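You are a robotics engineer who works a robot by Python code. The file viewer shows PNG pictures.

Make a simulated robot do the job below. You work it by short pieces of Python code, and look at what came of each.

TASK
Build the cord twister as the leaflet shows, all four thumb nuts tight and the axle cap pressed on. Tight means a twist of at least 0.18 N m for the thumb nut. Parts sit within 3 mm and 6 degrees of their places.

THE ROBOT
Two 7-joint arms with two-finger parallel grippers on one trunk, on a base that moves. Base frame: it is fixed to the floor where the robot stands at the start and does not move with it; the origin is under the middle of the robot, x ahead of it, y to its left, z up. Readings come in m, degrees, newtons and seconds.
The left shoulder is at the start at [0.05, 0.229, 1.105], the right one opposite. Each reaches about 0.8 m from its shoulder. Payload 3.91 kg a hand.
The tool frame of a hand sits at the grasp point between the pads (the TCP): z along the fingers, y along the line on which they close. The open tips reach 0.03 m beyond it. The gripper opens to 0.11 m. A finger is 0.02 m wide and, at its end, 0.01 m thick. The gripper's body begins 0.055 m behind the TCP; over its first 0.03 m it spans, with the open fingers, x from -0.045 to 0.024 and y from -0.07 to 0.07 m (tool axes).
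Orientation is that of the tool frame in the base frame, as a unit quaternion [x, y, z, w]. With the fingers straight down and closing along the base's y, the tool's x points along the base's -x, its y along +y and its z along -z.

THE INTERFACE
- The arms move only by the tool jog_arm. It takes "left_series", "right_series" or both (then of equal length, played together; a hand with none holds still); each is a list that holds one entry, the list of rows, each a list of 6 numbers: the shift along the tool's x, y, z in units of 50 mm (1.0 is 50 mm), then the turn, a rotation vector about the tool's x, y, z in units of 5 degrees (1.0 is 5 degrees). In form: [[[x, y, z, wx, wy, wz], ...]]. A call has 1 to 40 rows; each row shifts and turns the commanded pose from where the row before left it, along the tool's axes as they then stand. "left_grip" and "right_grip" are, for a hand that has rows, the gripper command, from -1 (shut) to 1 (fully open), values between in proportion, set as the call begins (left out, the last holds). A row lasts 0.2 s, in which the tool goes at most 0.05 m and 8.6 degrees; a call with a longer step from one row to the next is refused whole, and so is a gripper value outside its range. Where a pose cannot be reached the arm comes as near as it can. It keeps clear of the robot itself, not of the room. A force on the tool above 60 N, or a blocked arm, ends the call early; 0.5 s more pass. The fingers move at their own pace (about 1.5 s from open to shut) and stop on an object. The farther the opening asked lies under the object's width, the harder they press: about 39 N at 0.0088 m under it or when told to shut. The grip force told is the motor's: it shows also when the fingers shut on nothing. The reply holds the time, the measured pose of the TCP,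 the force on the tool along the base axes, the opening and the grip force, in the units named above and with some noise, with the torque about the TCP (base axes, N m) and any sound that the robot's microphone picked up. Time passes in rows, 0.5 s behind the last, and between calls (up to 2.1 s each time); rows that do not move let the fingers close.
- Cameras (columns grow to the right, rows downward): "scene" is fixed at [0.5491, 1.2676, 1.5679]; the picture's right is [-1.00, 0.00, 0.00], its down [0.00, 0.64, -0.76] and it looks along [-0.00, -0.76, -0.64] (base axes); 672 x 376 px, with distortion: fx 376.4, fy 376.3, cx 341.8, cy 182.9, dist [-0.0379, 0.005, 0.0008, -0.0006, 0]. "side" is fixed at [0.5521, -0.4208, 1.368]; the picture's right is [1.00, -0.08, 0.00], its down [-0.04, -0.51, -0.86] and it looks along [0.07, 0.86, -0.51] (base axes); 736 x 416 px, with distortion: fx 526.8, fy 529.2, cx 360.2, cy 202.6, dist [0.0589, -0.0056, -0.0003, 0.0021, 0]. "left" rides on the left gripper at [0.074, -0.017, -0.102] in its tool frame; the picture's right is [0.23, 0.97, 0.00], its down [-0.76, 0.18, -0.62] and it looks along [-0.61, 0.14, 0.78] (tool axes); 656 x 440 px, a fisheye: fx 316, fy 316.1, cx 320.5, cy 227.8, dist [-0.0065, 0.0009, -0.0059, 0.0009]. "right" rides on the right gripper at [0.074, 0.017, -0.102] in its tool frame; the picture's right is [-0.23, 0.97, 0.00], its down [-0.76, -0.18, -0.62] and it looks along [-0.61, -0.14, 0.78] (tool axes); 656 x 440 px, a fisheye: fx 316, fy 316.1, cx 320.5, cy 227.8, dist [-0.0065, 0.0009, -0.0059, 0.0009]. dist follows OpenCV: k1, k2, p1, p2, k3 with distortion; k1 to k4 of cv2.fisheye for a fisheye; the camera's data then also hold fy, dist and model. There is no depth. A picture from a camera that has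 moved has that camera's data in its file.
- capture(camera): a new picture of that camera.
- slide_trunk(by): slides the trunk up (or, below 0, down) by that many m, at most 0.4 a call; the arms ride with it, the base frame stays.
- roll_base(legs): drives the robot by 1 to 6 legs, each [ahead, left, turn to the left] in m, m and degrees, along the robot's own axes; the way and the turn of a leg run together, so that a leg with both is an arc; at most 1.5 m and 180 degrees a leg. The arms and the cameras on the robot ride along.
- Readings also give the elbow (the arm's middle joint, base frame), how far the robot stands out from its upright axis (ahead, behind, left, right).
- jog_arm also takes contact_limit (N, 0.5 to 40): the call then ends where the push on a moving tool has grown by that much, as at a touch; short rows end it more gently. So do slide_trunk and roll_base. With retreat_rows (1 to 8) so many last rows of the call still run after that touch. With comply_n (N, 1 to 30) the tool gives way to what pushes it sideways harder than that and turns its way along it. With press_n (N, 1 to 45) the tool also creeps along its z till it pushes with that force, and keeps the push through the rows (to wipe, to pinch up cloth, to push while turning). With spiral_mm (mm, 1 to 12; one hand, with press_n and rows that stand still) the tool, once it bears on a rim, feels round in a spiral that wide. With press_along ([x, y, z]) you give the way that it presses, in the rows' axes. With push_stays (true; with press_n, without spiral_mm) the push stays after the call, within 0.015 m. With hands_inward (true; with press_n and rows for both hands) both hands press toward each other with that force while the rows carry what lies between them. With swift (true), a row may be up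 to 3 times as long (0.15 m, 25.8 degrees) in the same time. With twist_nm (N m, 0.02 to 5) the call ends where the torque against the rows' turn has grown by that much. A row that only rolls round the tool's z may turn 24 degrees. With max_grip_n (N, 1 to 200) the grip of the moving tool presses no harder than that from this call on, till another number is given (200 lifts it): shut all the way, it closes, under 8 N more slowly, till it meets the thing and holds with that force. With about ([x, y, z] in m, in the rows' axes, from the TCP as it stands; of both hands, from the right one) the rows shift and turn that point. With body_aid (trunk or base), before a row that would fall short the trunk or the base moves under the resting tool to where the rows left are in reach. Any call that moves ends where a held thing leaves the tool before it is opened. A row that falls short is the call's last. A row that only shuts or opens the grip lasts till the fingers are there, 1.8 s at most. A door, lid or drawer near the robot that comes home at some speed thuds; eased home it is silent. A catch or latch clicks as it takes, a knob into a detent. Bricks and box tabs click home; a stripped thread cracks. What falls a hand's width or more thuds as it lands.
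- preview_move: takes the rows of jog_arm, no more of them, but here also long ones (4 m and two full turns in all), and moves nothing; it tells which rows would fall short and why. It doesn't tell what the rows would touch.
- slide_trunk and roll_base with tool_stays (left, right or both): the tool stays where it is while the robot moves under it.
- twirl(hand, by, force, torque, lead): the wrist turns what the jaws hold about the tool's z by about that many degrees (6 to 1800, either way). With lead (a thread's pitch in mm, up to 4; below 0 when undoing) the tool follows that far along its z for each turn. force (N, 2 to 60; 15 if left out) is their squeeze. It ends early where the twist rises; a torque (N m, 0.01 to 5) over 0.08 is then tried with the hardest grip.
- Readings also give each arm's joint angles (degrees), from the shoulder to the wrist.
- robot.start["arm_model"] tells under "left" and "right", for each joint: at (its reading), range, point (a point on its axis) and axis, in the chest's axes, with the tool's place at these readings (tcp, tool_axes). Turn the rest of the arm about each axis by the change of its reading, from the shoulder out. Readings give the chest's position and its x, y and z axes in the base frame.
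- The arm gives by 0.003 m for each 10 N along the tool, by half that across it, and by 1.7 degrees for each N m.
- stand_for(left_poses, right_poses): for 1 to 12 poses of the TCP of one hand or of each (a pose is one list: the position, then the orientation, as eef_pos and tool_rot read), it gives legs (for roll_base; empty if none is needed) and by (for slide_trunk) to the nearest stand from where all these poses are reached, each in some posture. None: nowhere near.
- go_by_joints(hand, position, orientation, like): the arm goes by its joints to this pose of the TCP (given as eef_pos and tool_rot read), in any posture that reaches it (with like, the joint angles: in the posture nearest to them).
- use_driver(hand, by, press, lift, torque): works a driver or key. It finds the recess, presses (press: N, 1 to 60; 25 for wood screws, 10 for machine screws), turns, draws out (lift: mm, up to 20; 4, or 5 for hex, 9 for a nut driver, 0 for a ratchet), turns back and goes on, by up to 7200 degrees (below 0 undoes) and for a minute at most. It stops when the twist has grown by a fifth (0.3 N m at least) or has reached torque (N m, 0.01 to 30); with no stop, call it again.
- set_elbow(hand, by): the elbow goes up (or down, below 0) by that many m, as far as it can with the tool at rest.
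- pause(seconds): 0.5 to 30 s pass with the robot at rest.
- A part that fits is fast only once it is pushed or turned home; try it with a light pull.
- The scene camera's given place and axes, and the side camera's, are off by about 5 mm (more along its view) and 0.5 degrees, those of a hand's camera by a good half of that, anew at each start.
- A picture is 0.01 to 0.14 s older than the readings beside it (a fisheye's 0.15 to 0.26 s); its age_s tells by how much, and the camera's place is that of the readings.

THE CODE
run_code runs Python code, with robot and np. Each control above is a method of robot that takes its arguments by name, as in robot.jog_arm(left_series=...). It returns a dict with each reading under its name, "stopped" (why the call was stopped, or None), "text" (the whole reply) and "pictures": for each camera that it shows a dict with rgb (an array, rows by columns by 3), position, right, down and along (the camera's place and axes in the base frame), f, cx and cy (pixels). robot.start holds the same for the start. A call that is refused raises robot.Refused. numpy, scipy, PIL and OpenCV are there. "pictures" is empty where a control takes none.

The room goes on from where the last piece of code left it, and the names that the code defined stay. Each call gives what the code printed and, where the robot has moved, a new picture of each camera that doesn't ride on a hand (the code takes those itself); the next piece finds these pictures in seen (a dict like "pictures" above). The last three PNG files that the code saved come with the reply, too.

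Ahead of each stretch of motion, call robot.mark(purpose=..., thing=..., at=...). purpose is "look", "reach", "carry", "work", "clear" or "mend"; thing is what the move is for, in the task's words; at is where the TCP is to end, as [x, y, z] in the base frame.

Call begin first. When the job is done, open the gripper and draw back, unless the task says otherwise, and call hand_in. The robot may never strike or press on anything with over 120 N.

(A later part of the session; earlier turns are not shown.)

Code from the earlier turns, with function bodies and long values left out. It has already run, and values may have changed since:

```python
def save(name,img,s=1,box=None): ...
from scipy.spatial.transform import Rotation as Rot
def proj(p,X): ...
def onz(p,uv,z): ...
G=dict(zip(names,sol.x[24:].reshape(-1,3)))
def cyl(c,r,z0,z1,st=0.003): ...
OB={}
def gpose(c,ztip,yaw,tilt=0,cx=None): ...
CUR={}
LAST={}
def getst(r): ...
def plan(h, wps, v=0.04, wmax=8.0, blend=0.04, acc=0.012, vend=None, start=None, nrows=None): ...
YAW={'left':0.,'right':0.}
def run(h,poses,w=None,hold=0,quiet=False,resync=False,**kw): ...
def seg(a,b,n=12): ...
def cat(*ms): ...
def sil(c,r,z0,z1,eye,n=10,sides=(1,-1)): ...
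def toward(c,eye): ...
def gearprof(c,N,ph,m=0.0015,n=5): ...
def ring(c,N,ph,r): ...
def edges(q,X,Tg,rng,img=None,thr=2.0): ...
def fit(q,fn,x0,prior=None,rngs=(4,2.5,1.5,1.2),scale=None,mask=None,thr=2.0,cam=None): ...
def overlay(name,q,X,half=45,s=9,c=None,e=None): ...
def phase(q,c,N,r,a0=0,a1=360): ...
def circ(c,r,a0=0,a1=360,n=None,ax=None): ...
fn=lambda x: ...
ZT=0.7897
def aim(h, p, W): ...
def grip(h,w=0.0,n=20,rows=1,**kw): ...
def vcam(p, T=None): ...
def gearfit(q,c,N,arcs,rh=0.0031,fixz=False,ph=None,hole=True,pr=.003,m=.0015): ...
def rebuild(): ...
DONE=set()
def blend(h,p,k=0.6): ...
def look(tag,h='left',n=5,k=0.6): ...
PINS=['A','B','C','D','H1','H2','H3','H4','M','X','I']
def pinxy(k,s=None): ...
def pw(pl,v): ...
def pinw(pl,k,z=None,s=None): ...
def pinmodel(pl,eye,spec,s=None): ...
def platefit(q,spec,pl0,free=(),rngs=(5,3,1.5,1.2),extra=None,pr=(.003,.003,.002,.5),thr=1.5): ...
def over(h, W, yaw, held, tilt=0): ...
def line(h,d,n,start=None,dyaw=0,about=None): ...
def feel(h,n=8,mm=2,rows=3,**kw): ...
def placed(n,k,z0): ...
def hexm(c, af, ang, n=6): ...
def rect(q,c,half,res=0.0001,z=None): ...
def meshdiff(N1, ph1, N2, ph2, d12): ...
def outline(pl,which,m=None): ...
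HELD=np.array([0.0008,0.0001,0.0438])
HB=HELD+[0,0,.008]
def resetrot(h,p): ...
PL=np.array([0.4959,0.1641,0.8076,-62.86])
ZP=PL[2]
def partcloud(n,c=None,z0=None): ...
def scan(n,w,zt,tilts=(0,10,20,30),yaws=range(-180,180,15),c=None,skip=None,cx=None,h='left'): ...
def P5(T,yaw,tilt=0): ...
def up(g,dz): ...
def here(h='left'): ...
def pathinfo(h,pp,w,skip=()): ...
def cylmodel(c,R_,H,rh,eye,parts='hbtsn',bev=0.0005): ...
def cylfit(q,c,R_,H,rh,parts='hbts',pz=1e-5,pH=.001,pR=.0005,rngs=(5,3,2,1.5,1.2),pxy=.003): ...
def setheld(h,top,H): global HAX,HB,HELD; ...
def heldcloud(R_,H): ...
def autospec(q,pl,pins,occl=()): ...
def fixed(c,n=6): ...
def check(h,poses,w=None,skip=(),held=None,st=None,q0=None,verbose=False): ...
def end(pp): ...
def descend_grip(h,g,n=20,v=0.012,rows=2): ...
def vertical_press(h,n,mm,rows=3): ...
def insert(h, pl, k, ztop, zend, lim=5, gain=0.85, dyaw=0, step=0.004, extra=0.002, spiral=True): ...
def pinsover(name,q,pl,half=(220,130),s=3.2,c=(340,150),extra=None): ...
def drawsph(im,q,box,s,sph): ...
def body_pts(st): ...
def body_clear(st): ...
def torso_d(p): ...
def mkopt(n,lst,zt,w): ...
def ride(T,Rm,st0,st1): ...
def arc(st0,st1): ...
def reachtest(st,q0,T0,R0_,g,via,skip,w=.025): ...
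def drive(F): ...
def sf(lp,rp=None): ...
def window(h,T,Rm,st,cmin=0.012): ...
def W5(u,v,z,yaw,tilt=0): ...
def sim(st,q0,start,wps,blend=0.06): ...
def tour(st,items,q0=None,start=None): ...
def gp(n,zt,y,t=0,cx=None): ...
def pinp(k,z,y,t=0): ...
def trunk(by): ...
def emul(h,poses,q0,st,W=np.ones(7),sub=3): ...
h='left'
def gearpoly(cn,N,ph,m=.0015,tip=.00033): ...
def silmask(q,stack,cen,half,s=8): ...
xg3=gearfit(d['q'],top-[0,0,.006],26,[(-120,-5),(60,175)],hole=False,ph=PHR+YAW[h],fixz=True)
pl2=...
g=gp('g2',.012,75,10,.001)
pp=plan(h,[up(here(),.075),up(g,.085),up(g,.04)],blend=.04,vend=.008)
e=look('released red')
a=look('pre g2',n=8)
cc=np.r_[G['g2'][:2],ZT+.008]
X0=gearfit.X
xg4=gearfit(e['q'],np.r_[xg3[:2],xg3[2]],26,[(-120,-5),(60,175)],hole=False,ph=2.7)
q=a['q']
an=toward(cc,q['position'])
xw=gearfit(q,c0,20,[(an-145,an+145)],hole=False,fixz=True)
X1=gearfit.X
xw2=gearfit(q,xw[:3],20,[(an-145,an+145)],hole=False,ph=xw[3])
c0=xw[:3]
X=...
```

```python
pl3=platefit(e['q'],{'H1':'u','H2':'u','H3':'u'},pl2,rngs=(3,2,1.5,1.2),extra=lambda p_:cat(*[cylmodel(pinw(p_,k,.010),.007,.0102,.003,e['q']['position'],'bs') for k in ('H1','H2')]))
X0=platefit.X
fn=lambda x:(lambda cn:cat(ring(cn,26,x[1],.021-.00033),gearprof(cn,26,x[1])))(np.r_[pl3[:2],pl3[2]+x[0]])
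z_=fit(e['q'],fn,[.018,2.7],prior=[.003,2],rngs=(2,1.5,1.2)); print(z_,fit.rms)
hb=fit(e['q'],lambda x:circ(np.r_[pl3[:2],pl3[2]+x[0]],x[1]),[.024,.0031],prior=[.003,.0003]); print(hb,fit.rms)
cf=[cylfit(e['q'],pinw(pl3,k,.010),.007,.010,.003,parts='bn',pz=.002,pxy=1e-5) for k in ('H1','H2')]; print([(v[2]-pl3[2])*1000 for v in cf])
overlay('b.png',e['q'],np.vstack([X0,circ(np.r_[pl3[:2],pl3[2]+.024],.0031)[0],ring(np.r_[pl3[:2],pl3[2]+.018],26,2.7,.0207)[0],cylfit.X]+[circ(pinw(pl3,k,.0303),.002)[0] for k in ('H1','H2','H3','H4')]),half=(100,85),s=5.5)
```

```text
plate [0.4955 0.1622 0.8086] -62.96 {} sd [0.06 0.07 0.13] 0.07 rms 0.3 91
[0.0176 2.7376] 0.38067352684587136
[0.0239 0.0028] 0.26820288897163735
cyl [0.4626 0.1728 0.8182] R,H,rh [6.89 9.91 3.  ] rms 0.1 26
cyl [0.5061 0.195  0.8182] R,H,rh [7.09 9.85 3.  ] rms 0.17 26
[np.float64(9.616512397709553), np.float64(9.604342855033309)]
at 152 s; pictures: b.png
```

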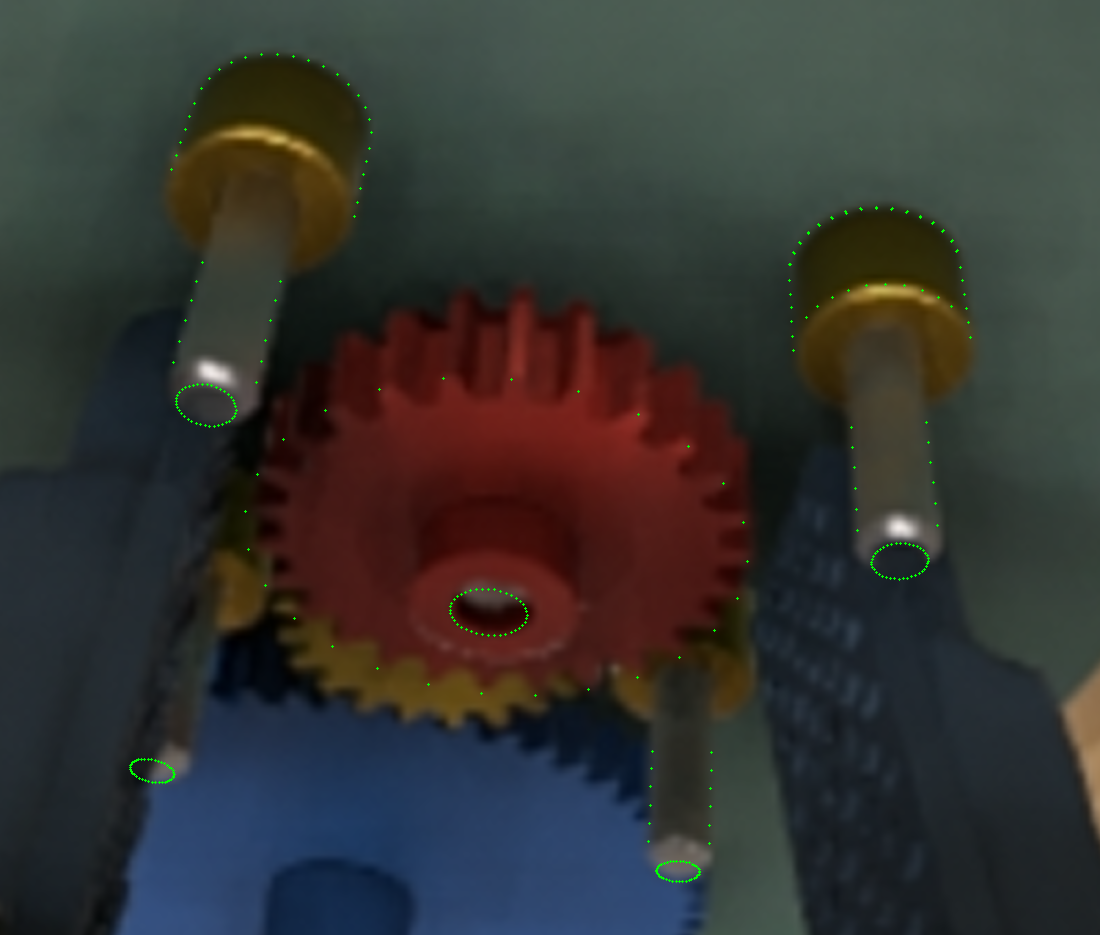

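```python
PHRED=2.74
G['g2']=np.r_[xw[:2],ZT+.05]
g=gp('g2',.0155,75,10,.0015)
pp=plan(h,[g],v=.015,acc=.006); check(h,pp,w=.024,skip=('g2',))
robot.mark(purpose='reach',thing='white hook gear',at=[float(v) for v in g[:3]])
r=run(h,pp,w=.022,contact_limit=4)
if not r['stopped']:
    grip(h,0,15,2)
    b=look('grip g2',n=8); an=toward(xw[:3],b['q']['position'])
    xg=gearfit(b['q'],xw[:3],20,[(an-75,an+75)],hole=False,ph=xw[3],fixz=True); print(xg,fit.rms,fit.n)
    overlay('a.png',b['q'],gearfit.X,half=(70,80),s=6,c=proj(b['q'],xw[None,:3]+[0,0,.016])[0])
```

```text
rows 5 hand [('block', (17, 2)), ('rod3', (23, 0))] arm 46 mm @4 joint 7 margin 21 @0 short 0.0 maxstep 2 end q [ 62.  61. -96.  84.  73. -68. 150.]
t154.0 l [0.6512 0.3144 0.8376] ytr [75.1  9.8 -0. ] err [0.1 0.7 1.1] F [-0.7, 0.1, 0.0] M [0.03, -0.01, 0.01] w 0.0223 0.0 q [61.9, 61.4, -94.9, 84.5, 72.4, -67.9, 150.3] phi 76.0 stop: None
   >> left joints allow a turn about the tool's z of: [320.0, -20.0]
   >> stops so far: 1
t155.2 l [0.6512 0.3144 0.8375] ytr [75.1  9.8 -0. ] err [0.1 0.7 1. ] F [-0.3, -0.5, 0.2] M [0.02, 0.04, -0.01] w 0.0087 25.7 q [61.9, 61.4, -94.9, 84.5, 72.4, -67.9, 150.3] phi 76.0 stop: None
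   >> left joints allow a turn about the tool's z of: [320.0, -20.0]
   >> stops so far: 1
[ 0.6515  0.3173  0.7977 -7.5907  0.0003  0.0031] 0.14078615049534382 51
at 155 s; pictures: scene, side, a.png
```

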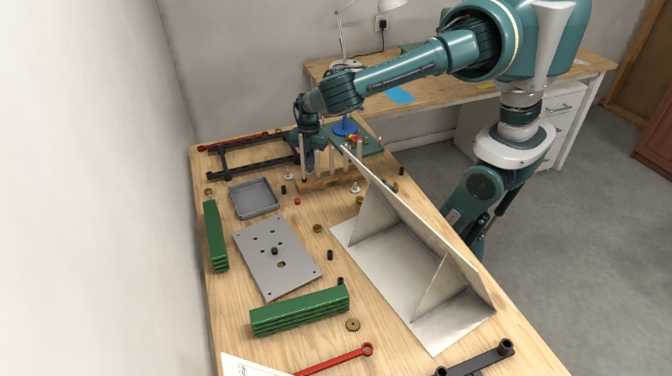

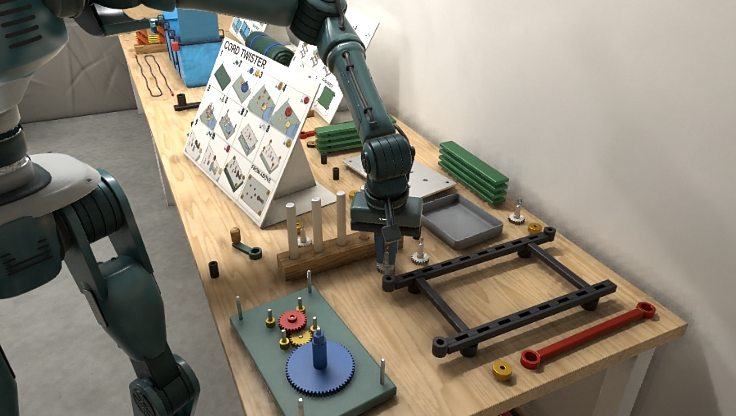

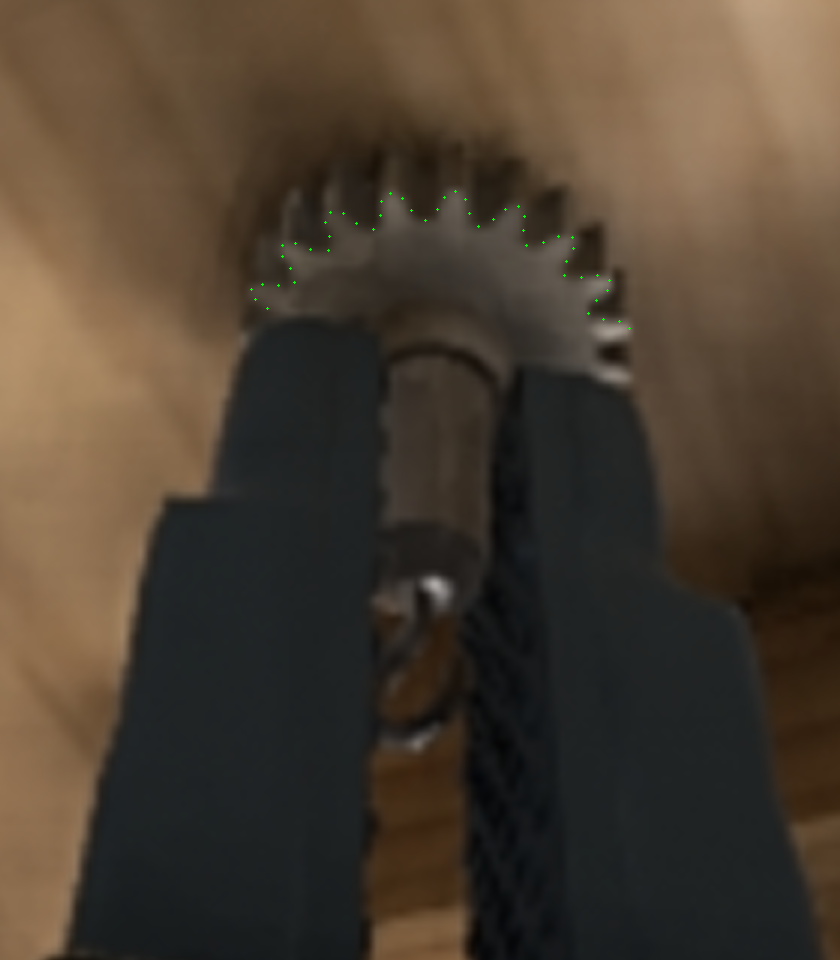

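```python
def meshyaw(k,y0,pl=PL):
    d_=pinw(pl,k)-pinw(pl,'M'); return y0+meshdiff(26,PHRED,20,PHG+y0,np.degrees(np.arctan2(d_[1],d_[0])))
def hookcloud(): return np.vstack([cyl([0,0],.0165,-.008,0),cyl([0,0],.005,0,.044)])@CUR[h][1]+HELD
def hookheld(xg):
    global PHG
    setheld(h,xg,.008); PHG=xg[3]-YAW[h]; print('held',HELD*1000,HB*1000)
hookheld(xg); del OB['g2']
y2=meshyaw('H3',35); print(y2)
tgt=over(h,pinw(PL,'H3',.040),y2,HB,10)
pp=plan(h,[up(here(),.085),up(tgt,.03),tgt],blend=.04,vend=.006)
check(h,pp,held=hookcloud())
```

```text
held [ 3.4056  0.0225 39.3025] [ 4.7783  0.0278 47.1839]
28.995161448303914
rows 13 hand [('rod4', (21, 0)), ('pinH3', (26, 12)), ('rod3', (34, 2)), ('blue', (53, 9))] arm 50 mm @0 joint 7 margin 21 @2 short 0.1 maxstep 5 end q [ 70.  42. -97.  99.  65. -80. 136.]
  held [23 23 33 52 47 50 50 51 40 33 25 19 17]
at 155 s; pictures: none, as the robot has not moved
```

```python
robot.mark(purpose='carry',thing='white hook gear',at=[float(v) for v in tgt[:3]])
r=run(h,pp,hold=3)
c=look('hover H3',n=8); q=c['q']
T,Rm=CUR[h]; top=T+Rm@HELD; an=toward(top,q['position'])
xg2=gearfit(q,top,20,[(an-75,an+75)],hole=False,ph=PHG+YAW[h],fixz=True); print(xg2,(xg2[:2]-top[:2])*1000,xg2[3]-PHG-YAW[h],fit.rms,fit.n)
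X=np.vstack([gearfit.X,ring(pinw(PL,'M',.018),26,PHRED,.0207)[0]]+[np.vstack([circ(pinw(PL,k),.0028,n=12)[0],circ(pinw(PL,k,0),.003,n=12)[0]]) for k in PINS])
overlay('a.png',q,X,half=(200,150),s=3,c=(330,150))
```

```text
t158.5 l [0.5262 0.151  0.8955] ytr [29.1  9.9 -0.3] err [ 0.5 -0.8  0.6] F [-0.5, -0.6, -0.4] M [0.0, 0.0, 0.02] w 0.0084 14.8 q [70.5, 42.5, -96.7, 99.0, 64.7, -79.9, 136.4] phi 87.0 stop: None
   >> left joints allow a turn about the tool's z of: [310.0, -40.0]
   >> stops so far: 1
[  0.5283   0.1523   0.8559 -54.1004   0.0004   0.0031] [-0.7683 -1.0616] -0.5071160609762586 0.23897243852642375 51
at 159 s; pictures: scene, side, a.png
```

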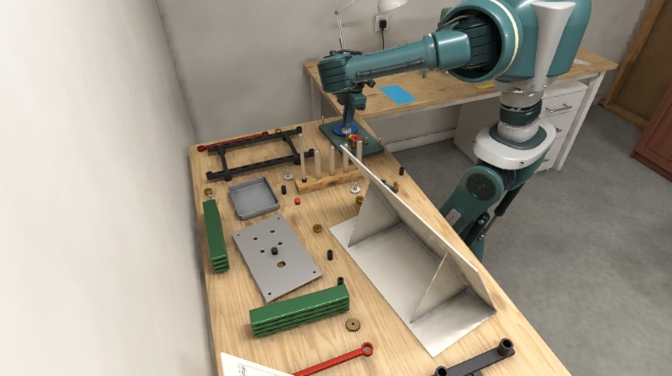

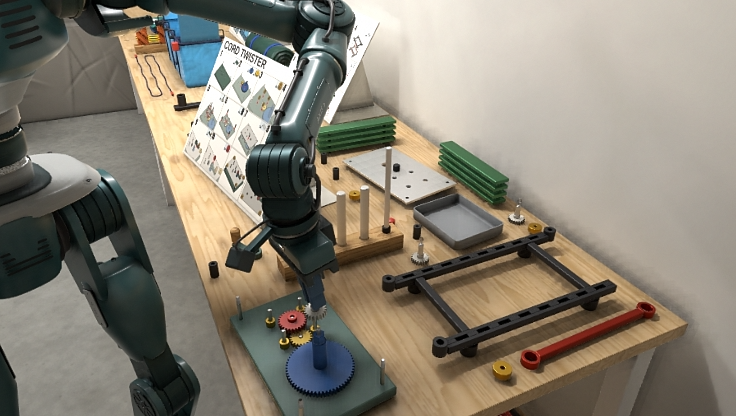

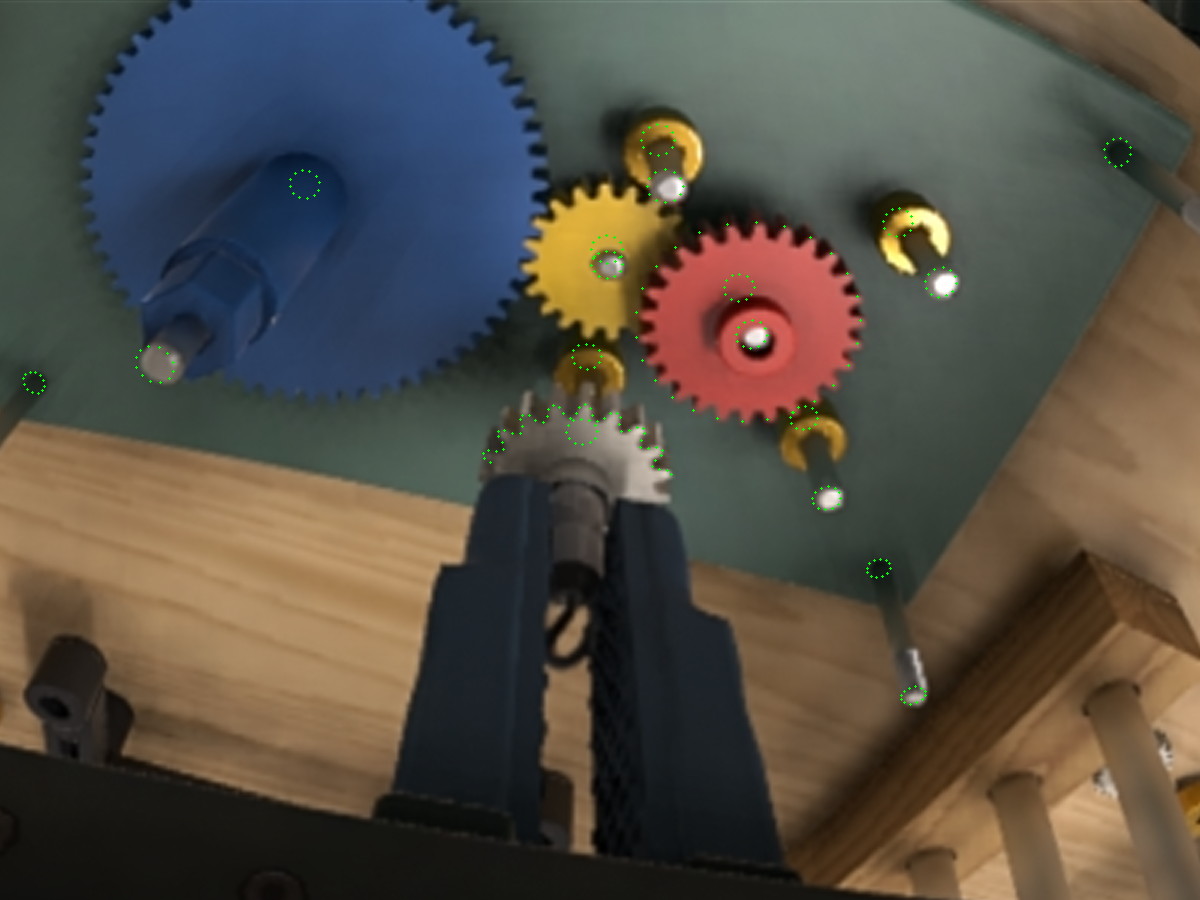

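```python
def hookmodel(cn,ph,ax,eye,N=20,arc=75):
    # cn: centre of the disc's top face; ax: rotation vector of its axis
    an=toward(cn,eye); Q=Rot.from_rotvec(ax).as_matrix(); m=.0015; rp=.015
    P,Tg=cat(ring(cn,N,ph,rp+m-.00033),ring(cn,N,ph+180/N,rp-1.25*m+.00033),gearprof(cn,N,ph))
    a_=np.degrees(np.arctan2(*(P-cn)[:,1::-1].T)); k=((a_-an+arc)%360)<=2*arc
    P,Tg=cat((P[k],Tg[k]),circ(cn+[0,0,.0065],.005,an-60,an+60,10),circ(cn+[0,0,.026],.005,an-50,an+50,8))
    return (P-cn)@Q.T+cn,Tg@Q.T
cen=proj(b['q'],xg[None,:3]+[0,0,.018])[0]
t1=overlay(None,b['q'],hookmodel(xg[:3],xg[3],[0,0,0],b['q']['position'])[0],half=(40,60),s=8,c=cen)
t2=overlay(None,q,hookmodel(top,PHG+YAW[h],[0,0,0],q['position'])[0],half=(40,60),s=8,c=cen)
save('a.png',np.hstack([np.clip(t1*1.7,0,255),np.clip(t2*1.2,0,255)]).astype(np.uint8))
```

```text
at 159 s; pictures: a.png
```

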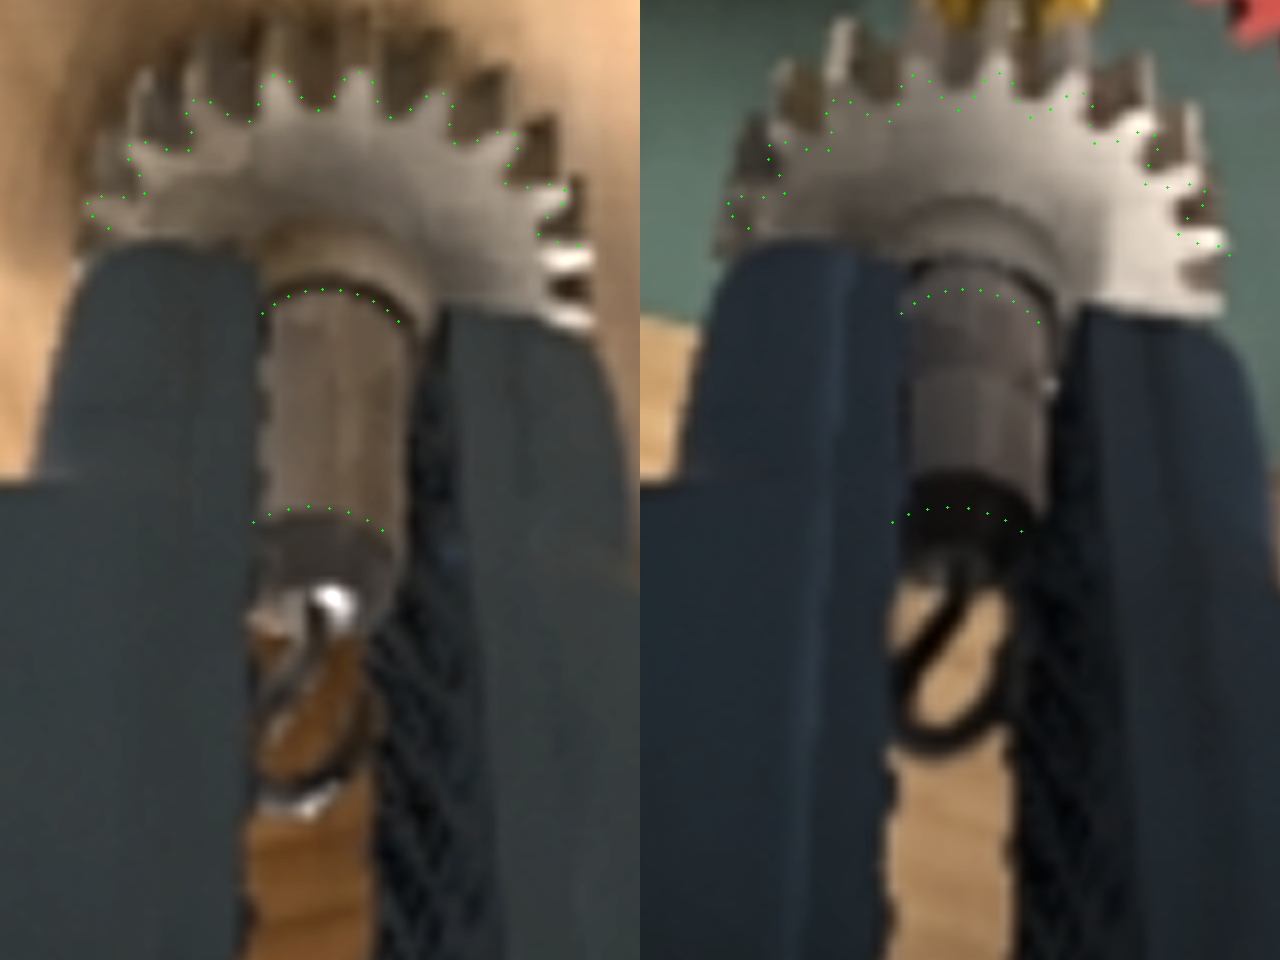

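```python
def hookmodel(cn,ph,ax,eye,N=20,arc=75,z1=.0062,z2=.0268):
    cn=np.asarray(cn,float); an=toward(cn,eye); Q=Rot.from_rotvec(ax).as_matrix(); m=.0015; rp=.015
    P,Tg=cat(ring(cn,N,ph,rp+m-.00033),ring(cn,N,ph+180/N,rp-1.25*m+.00033),gearprof(cn,N,ph))
    if not hasattr(hookmodel,'k') or hookmodel.k is None:
        a_=np.degrees(np.arctan2(*(P-cn)[:,1::-1].T)); hookmodel.k=((a_-an+arc)%360)<=2*arc
    k=hookmodel.k
    P,Tg=cat((P[k],Tg[k]),circ(cn+[0,0,z1],.005,an-45,an+60,10),circ(cn+[0,0,z2],.005,an-40,an+50,12))
    return (P-cn)@Q.T+cn,Tg@Q.T
def hookfit(q,cn,ph,pz=.003,pxy=.001,pt=.005,rngs=(2.5,2,1.5,1.2)):
    hookmodel.k=None; fn=lambda x:hookmodel(x[:3],x[3],[x[4],x[5],0],q['position'],z1=Z12[0],z2=Z12[1])
    x=fit(q,fn,np.r_[cn,ph,0,0],prior=[pxy,pxy,pz,2,pt,pt],rngs=rngs); hookfit.X=fn(x)[0]
    print('hook',x[:3],'d',((x[:3]-cn)*1000).round(2),'ph',round(x[3],2),'tilt',np.degrees(x[4:]).round(2),'rms',round(fit.rms,2),fit.n); return x
hookmodel.k=None
Z12=fit(b['q'],lambda x:hookmodel(xg[:3],xg[3],[0,0,0],b['q']['position'],z1=x[0],z2=x[1]),[.0062,.0268],prior=[.002,.002],rngs=(2,1.5,1.2)); print(Z12)
xh=hookfit(q,top-[0,0,.0033],PHG+YAW[h]); X0=hookfit.X
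def gearsx(p_): return cat(*[(lambda cn,N,ph:cat(ring(cn,N,ph,N*.00075+.0015-.00033),gearprof(cn,N,ph)))(*v) for v in [(pinw(p_,'M',.018),26,PHRED)]])
pl=platefit(q,{'A':'b','B':'bs','C':'b','H1':'u','H2':'u'},PL,rngs=(3,2,1.5,1.2),extra=lambda p_:cat(gearsx(p_),*[cylmodel(pinw(p_,k,.010),.007,.0102,.003,q['position'],'bt') for k in ('H1','H4')],cylmodel(pinw(p_,'H3',.010),.007,.0102,.003,q['position'],'B')))
xr=gearfit(q,pinw(pl,'M',.018),26,[(0,360)],hole=False,ph=PHRED,fixz=True); print(xr,(xr[:2]-pl[:2])*1000)
overlay('a.png',q,np.vstack([X0,platefit.X]),half=(120,100),s=5,c=(360,130))
print((pinw(pl,'H3',0)-xh[:3])*1000)
```

```text
[0.0069 0.0264]
hook [0.5295 0.1534 0.8533] d [0.45 0.04 0.68] ph -54.07 tilt [-0.05 -0.17] rms 0.22 66
plate [0.4958 0.165  0.8072] -62.86 {} sd [0.03 0.05 0.11] 0.03 rms 0.18 255
[0.4957 0.1651 0.8252 2.8057 0.0004 0.0031] [-0.0045  0.0436]
[ -0.9582   1.0827 -46.043 ]
at 159 s; pictures: a.png
```

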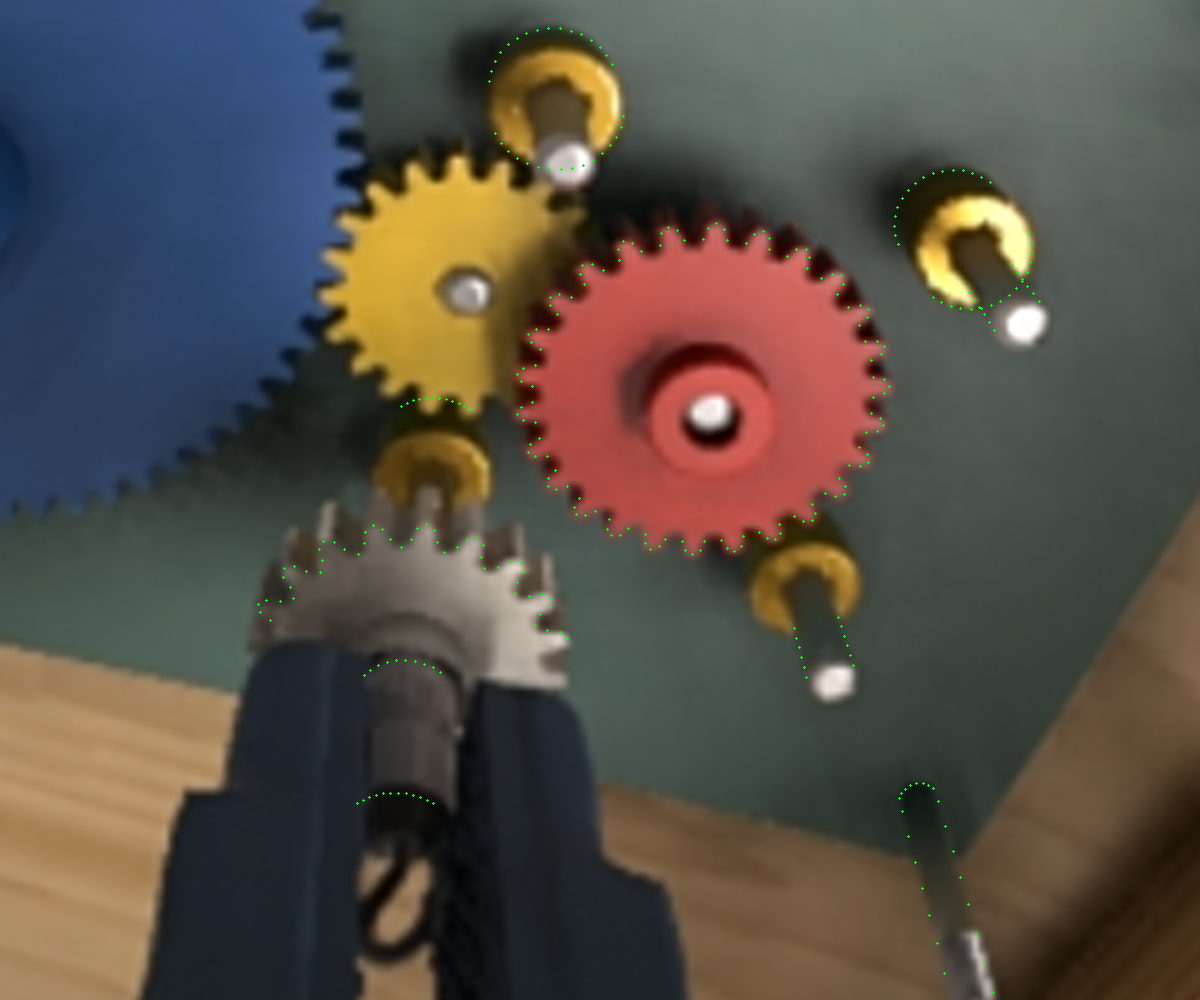

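```python
PHRED=2.8
hookheld(xh); dy=meshyaw('H3',YAW[h],pl)-YAW[h]; print('dyaw',dy)
robot.mark(purpose='carry',thing='white hook gear',at=[float(v) for v in over(h,pinw(pl,'H3',.010),YAW[h],HB,10)[:3]])
left=insert(h,pl,'H3',.0303,.010,lim=4,dyaw=dy,extra=.001,gain=.9)
d=look('seated H3',n=6); q=d['q']
T,Rm=CUR[h]; top=T+Rm@HELD
xh2=hookfit(q,top,PHG+YAW[h]); X0=hookfit.X
xr=gearfit(q,pinw(pl,'M',.018),26,[(60,300)],hole=False,ph=PHRED,fixz=True); print(xr,(xr[:2]-pl[:2])*1000, 'top over plate',(xh2[2]-pl[2])*1000)
overlay('a.png',q,np.vstack([X0,gearfit.X]),half=(120,100),s=5,c=(360,130))
```

```text
held [ 3.4507 -0.1518 41.9554] [ 4.8363 -0.1262 49.8345]
dyaw 0.35870962876743917
offset [ -0.96   1.08 -28.04] gap 7.7
t160.0 l [0.5257 0.152  0.8876] ytr [29.6  9.9 -0.4] err [ 0.5 -0.7 21.5] F [0.8, 0.6, 1.0] M [0.01, 0.0, 0.01] w 0.0084 14.1 q [69.5, 42.2, -96.7, 98.2, 64.0, -79.3, 136.8] phi 88.0 stop: stopped in row 5 (left hand): the force on the tool changed by as much as was asked; the commanded pose now lies on the row's line, as far along as the tool got
   >> left joints allow a turn about the tool's z of: [310.0, -40.0]
   >> stops so far: 1
   >> stopped in row 5 (left hand): the force on the tool changed by as much as was asked; the commanded pose now lies on the row's line, as far along as the tool got
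bottom now at 30.5 mm
t166.5 l [0.5251 0.1526 0.8677] ytr [29.4  9.5 -1. ] err [ -0.6   0.6 -19.9] F [-0.4, 0.9, 0.4] M [-0.01, -0.02, 0.0] w 0.0084 13.8 q [66.8, 41.6, -96.5, 96.4, 61.7, -77.0, 136.6] phi 88.0 stop: stopped in row 3 (left hand): it sank and bears again, or is held from two sides; the commanded pose is now the measured one
   >> left joints allow a turn about the tool's z of: [310.0, -40.0]
   >> the left tool went since the first touch: [-0.0008, 0.0001, -0.0201]
   >> stops so far: 1
   >> stopped in row 3 (left hand): it sank and bears again, or is held from two sides; the commanded pose is now the measured one
after feeling: bottom at 10.6 mm
hook [0.5289 0.1547 0.8254] d [ 0.2   0.47 -0.59] ph -53.7 tilt [ 0.22 -0.54] rms 0.16 71
[0.4961 0.1658 0.8252 2.8586 0.0004 0.0031] [0.3424 0.8251] top over plate 18.189109972075013
at 167 s; pictures: scene, side, a.png
```

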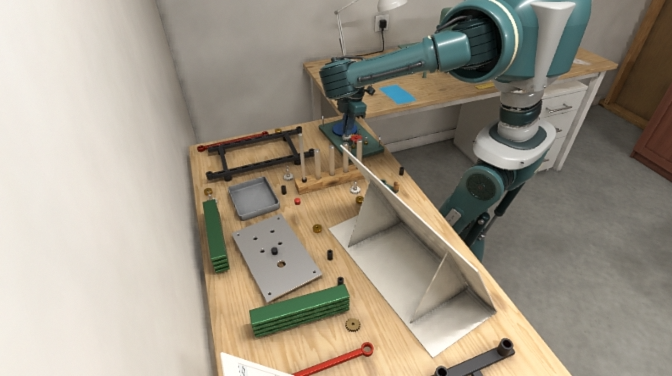

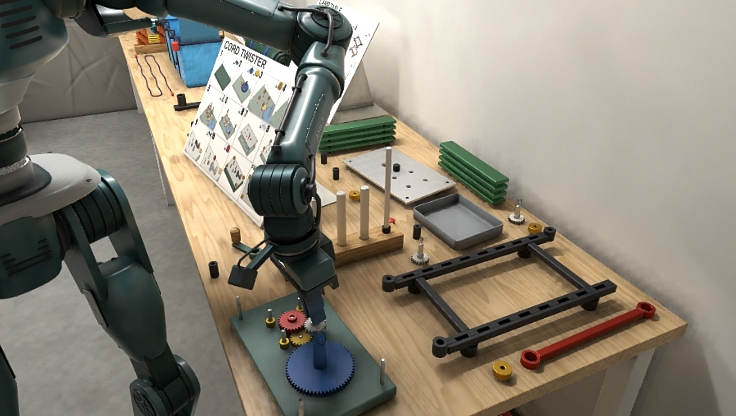

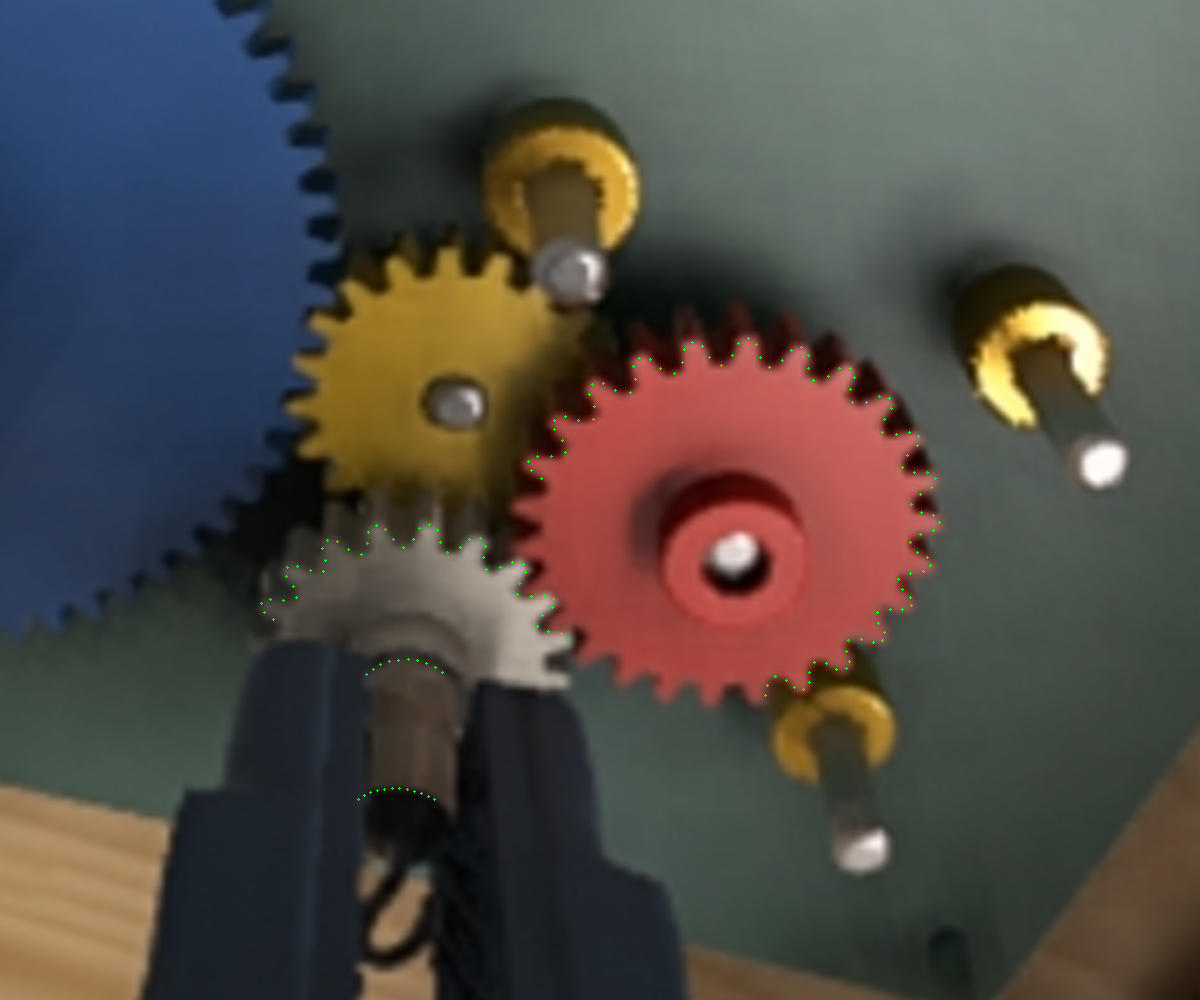

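```python
def hookplaced(n,k):
    DONE.add(n); c_=pinw(PL,k); OB[n]=np.vstack([cyl(c_,.0165,ZP+.01,ZP+.018),cyl(c_,.0055,ZP+.018,ZP+.063)]); OB.pop('pin'+k,None)
def hookpre(n,tag):
    a=look(tag,n=8); q=a['q']; cc=np.r_[G[n][:2],ZT+.008]; an=toward(cc,q['position'])
    best=max([(phase(q,cc+[dx,dy,0],20,.015,an-130,an+130)[1],dx,dy) for dx in np.arange(-.005,.0051,.0005) for dy in np.arange(-.005,.0051,.0005)]); print(best)
    xw=gearfit(q,cc+[best[1],best[2],0],20,[(an-140,an+140)],hole=False,fixz=True); print(xw,fit.rms,fit.n)
    overlay('a.png',q,gearfit.X,half=(90,80),s=5,c=proj(q,cc[None]+[0,0,.02])[0]); return a,xw
hookplaced('g2','H3'); resetrot(h,d)
g=gp('g3',.0155,45,10,.0015)
pp=plan(h,[up(here(),.06),up(g,.095),up(g,.04)],blend=.03,vend=.008); check(h,pp,w=.022,skip=())
check(h,plan(h,[g],start=end(pp)),w=.022,skip=('g3',))
robot.mark(purpose='clear',thing='white hook gear',at=[float(v) for v in CUR[h][0]+[0,0,.06]])
grip(h,.022,n=None)
robot.mark(purpose='reach',thing='white hook gear',at=[float(v) for v in g[:3]])
r=run(h,pp,hold=3)
a,xw=hookpre('g3','pre g3')
```

```text
rows 13 hand [('g2', (4, 0)), ('g3', (9, 12)), ('rod5', (15, 9)), ('rod4', (71, 6))] arm 55 mm @12 joint 6 margin 32 @2 short 0.0 maxstep 5 end q [ 67.  66. -94.  81.  74. -67. 112.]
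rows 4 hand [('rod5', (15, 0))] arm 26 mm @3 joint 6 margin 49 @0 short 0.0 maxstep 25 end q [ 63.  62. -96.  75.  74. -61. 111.]
t167.1 l [0.5249 0.1526 0.8677] ytr [29.4  9.5 -1. ] err [-0.3 -0.4 -0.2] F [0.1, 0.5, -0.4] M [0.03, -0.01, -0.02] w 0.0219 0.1 q [66.8, 41.6, -96.5, 96.4, 61.7, -77.0, 136.6] phi 88.0 stop: None
   >> left joints allow a turn about the tool's z of: [310.0, -40.0]
   >> stops so far: 1
t170.4 l [0.7129 0.3364 0.8747] ytr [44.7  9.8 -0.3] err [ 0.1 -0.6 -1.8] F [0.5, -0.3, -0.2] M [-0.02, -0.02, -0.02] w 0.0219 0.2 q [65.4, 66.0, -92.5, 80.4, 73.6, -66.6, 110.9] phi 76.0 stop: None
   >> left joints allow a turn about the tool's z of: [280.0, -60.0]
   >> stops so far: 1
(np.float64(46.794264692952716), np.float64(0.0004999999999999952), np.float64(-4.336808689942018e-18))
[0.7161 0.3396 0.7977 2.2759 0.0004 0.0031] 0.122592416722132 93
at 170 s; pictures: scene, side, a.png
```

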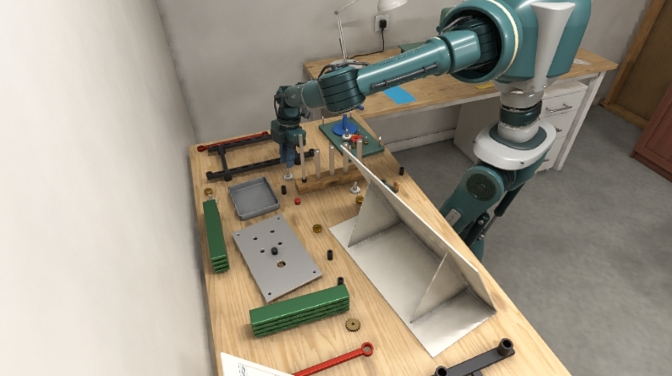

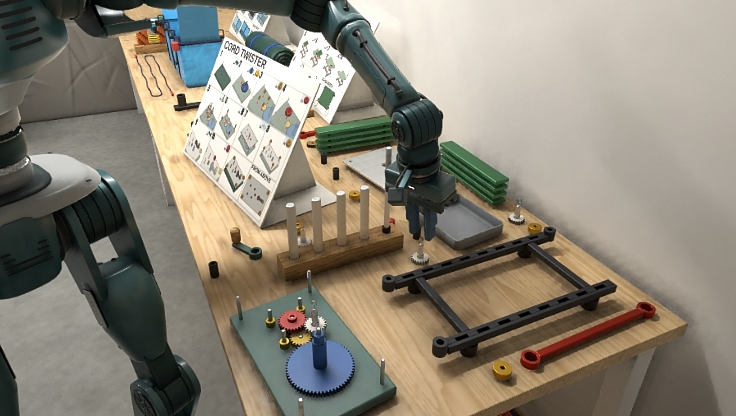

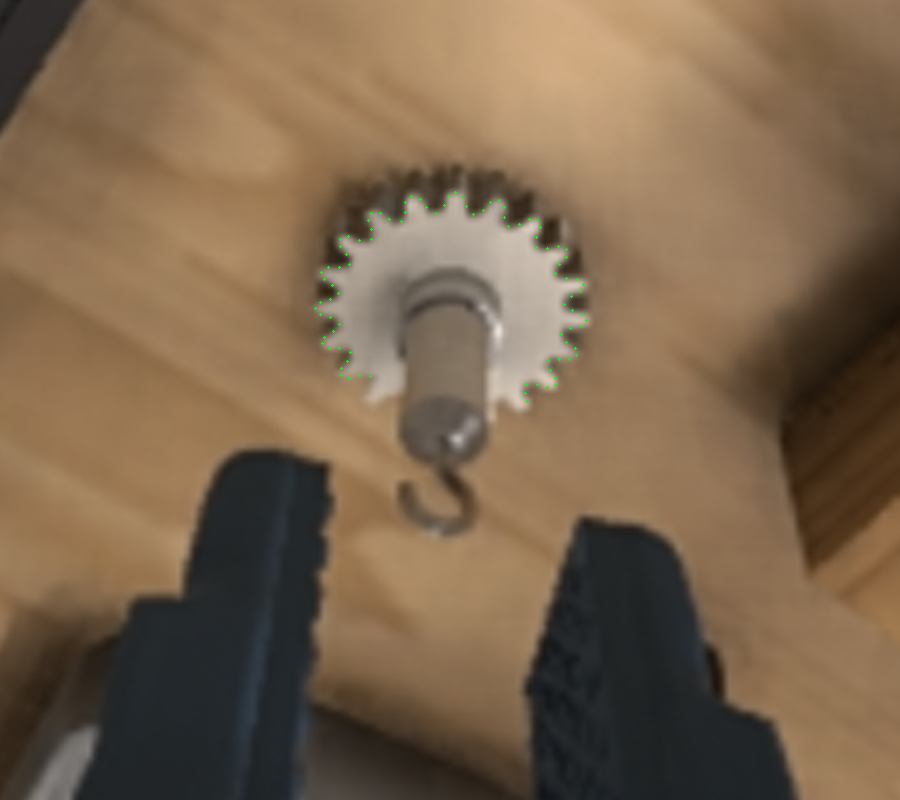

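```python
def hookgrab(n,xw,y,t,cx):
    G[n]=np.r_[xw[:2],ZT+.05]; g=gp(n,.0155,y,t,cx)
    robot.mark(purpose='reach',thing='white hook gear',at=[float(v) for v in g[:3]])
    r=run(h,plan(h,[g],v=.015,acc=.006),contact_limit=4)
    if r['stopped']: return None,None
    grip(h,0,15,4)
    b=look('grip '+n,n=8); xg=hookfit(b['q'],xw[:3],xw[3],pz=1e-5,pxy=.002,pt=1e-4); hookheld(xg); del OB[n]
    overlay('b.png',b['q'],hookfit.X,half=(60,70),s=6,c=proj(b['q'],xw[None,:3]+[0,0,.016])[0]); return b,xg
b,xg=hookgrab('g3',xw,45,10,.0015)
y2=meshyaw('H2',35); print(y2)
tgt=over(h,pinw(PL,'H2',.041),y2,HB,10)
pp=plan(h,[up(here(),.085),up(tgt,.03),tgt],blend=.04,vend=.006)
check(h,pp,held=hookcloud())
```

```text
t172.5 l [0.7131 0.3361 0.8364] ytr [44.7 10.1  0.1] err [-0.4 -0.9 -0.1] F [0.2, -0.2, 0.7] M [0.01, -0.03, 0.01] w 0.0219 0.0 q [62.2, 61.9, -94.7, 74.5, 73.5, -61.6, 110.7] phi 74.0 stop: None
   >> left joints allow a turn about the tool's z of: [280.0, -60.0]
   >> stops so far: 1
t174.0 l [0.7131 0.3361 0.8364] ytr [45.1 10.1  0. ] err [-0.4 -0.9 -0.1] F [0.7, 0.7, -0.2] M [0.0, 0.02, -0.04] w 0.0087 22.0 q [62.2, 61.9, -94.6, 74.4, 73.5, -61.7, 111.0] phi 74.0 stop: None
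   >> left joints allow a turn about the tool's z of: [280.0, -60.0]
   >> stops so far: 1
hook [0.7159 0.3389 0.7977] d [-0.18 -0.75  0.  ] ph 2.04 tilt [-0.  0.] rms 0.12 70
held [ 3.1762 -0.051  38.5018] [ 4.5709 -0.0576 46.3793]
34.29081578101463
rows 14 hand [('rod5', (15, 3)), ('pinH2', (27, 13)), ('g2', (29, 12)), ('pinB', (57, 7))] arm 31 mm @0 joint 7 margin 27 @12 short 0.0 maxstep 7 end q [ 67.  49. -96. 109.  62. -82. 145.]
  held [27 27 34 52 52 49 49 45 31 30 29 26 20 17]
at 174 s; pictures: scene, side, b.png
```

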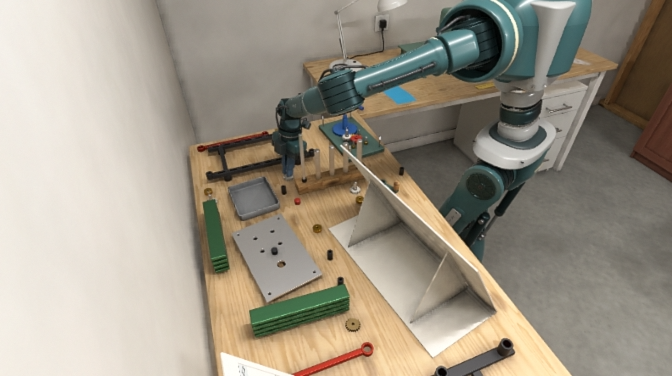

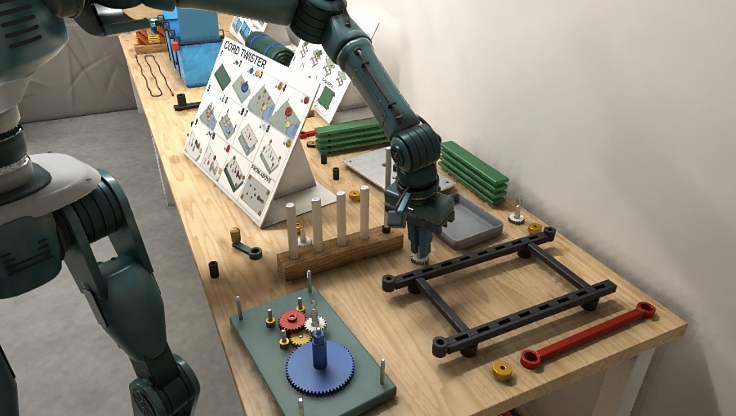

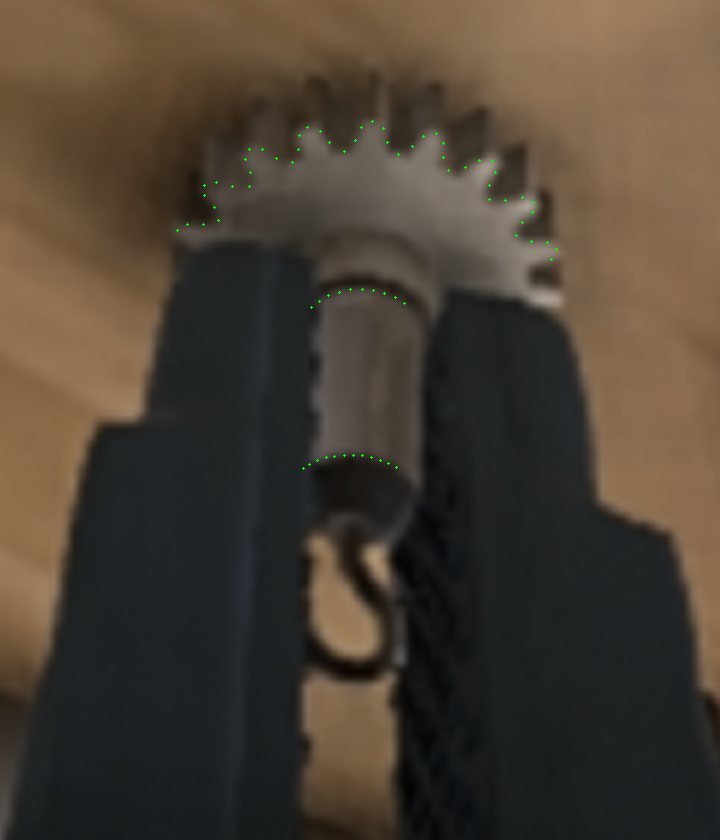

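```python
def hookhover(k,spec,cols,arcs=[(0,360)],dz=.002):
    global PHRED
    c=look('hover '+k,n=8); q=c['q']; T,Rm=CUR[h]; top=T+Rm@HELD
    xh=hookfit(q,top-[0,0,dz],PHG+YAW[h],rngs=(4,3,2,1.5,1.2)); X0=hookfit.X
    def rg(p_):
        cn=pinw(p_,'M',.018); P,Tg=cat(ring(cn,26,PHRED,.021-.00033),gearprof(cn,26,PHRED)); a_=np.degrees(np.arctan2(*(P0-c00)[:,1::-1].T)); kp=np.zeros(len(a_),bool)
        for a0,a1 in arcs: kp|=((a_-a0)%360)<=(a1-a0)
        return P[kp],Tg[kp]
    c00=pinw(PL,'M',.018); P0=cat(ring(c00,26,PHRED,.021-.00033),gearprof(c00,26,PHRED))[0]
    pl=platefit(q,spec,PL,rngs=(3,2,1.5,1.2),extra=lambda p_:cat(rg(p_),*[cylmodel(pinw(p_,k_,.010),.007,.0102,.003,q['position'],w_) for k_,w_ in cols.items()]))
    xr=gearfit(q,pinw(pl,'M',.018),26,arcs,hole=False,ph=PHRED,fixz=True); print('red',xr[3],(xr[:2]-pl[:2])*1000,fit.rms); PHRED=xr[3]
    overlay('a.png',q,np.vstack([X0,platefit.X]),half=(190,125),s=3.2,c=(330,130))
    print('offset',(pinw(pl,k,0)-xh[:3])*1000); return c,xh,pl
robot.mark(purpose='carry',thing='white hook gear',at=[float(v) for v in tgt[:3]])
r=run(h,pp,hold=3)
c,xh,pl=hookhover('H2',{'A':'b','B':'bs','H1':'u','H4':'u'},{'H1':'bt','H4':'bt','H2':'B'},arcs=[(30,310)])
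```

```text
t177.5 l [0.5032 0.1948 0.8967] ytr [34.5 10.   0. ] err [-0.3 -0.2  1.6] F [0.0, -0.3, -0.9] M [-0.02, 0.02, 0.04] w 0.0087 21.8 q [67.0, 48.8, -95.1, 109.0, 61.8, -82.5, 145.3] phi 89.0 stop: None
   >> left joints allow a turn about the tool's z of: [320.0, -30.0]
   >> stops so far: 1
hook [0.506  0.1971 0.858 ] d [-0.21 -0.05  2.3 ] ph -8.31 tilt [ 0.07 -0.06] rms 0.13 68
plate [0.4954 0.1646 0.8082] -62.79 {} sd [0.04 0.04 0.12] 0.04 rms 0.22 204
red 2.80850418608493 [-0.0366  0.0972] 0.14875305602612324
offset [ -0.0506   0.4027 -49.8914]
at 178 s; pictures: scene, side, a.png
```

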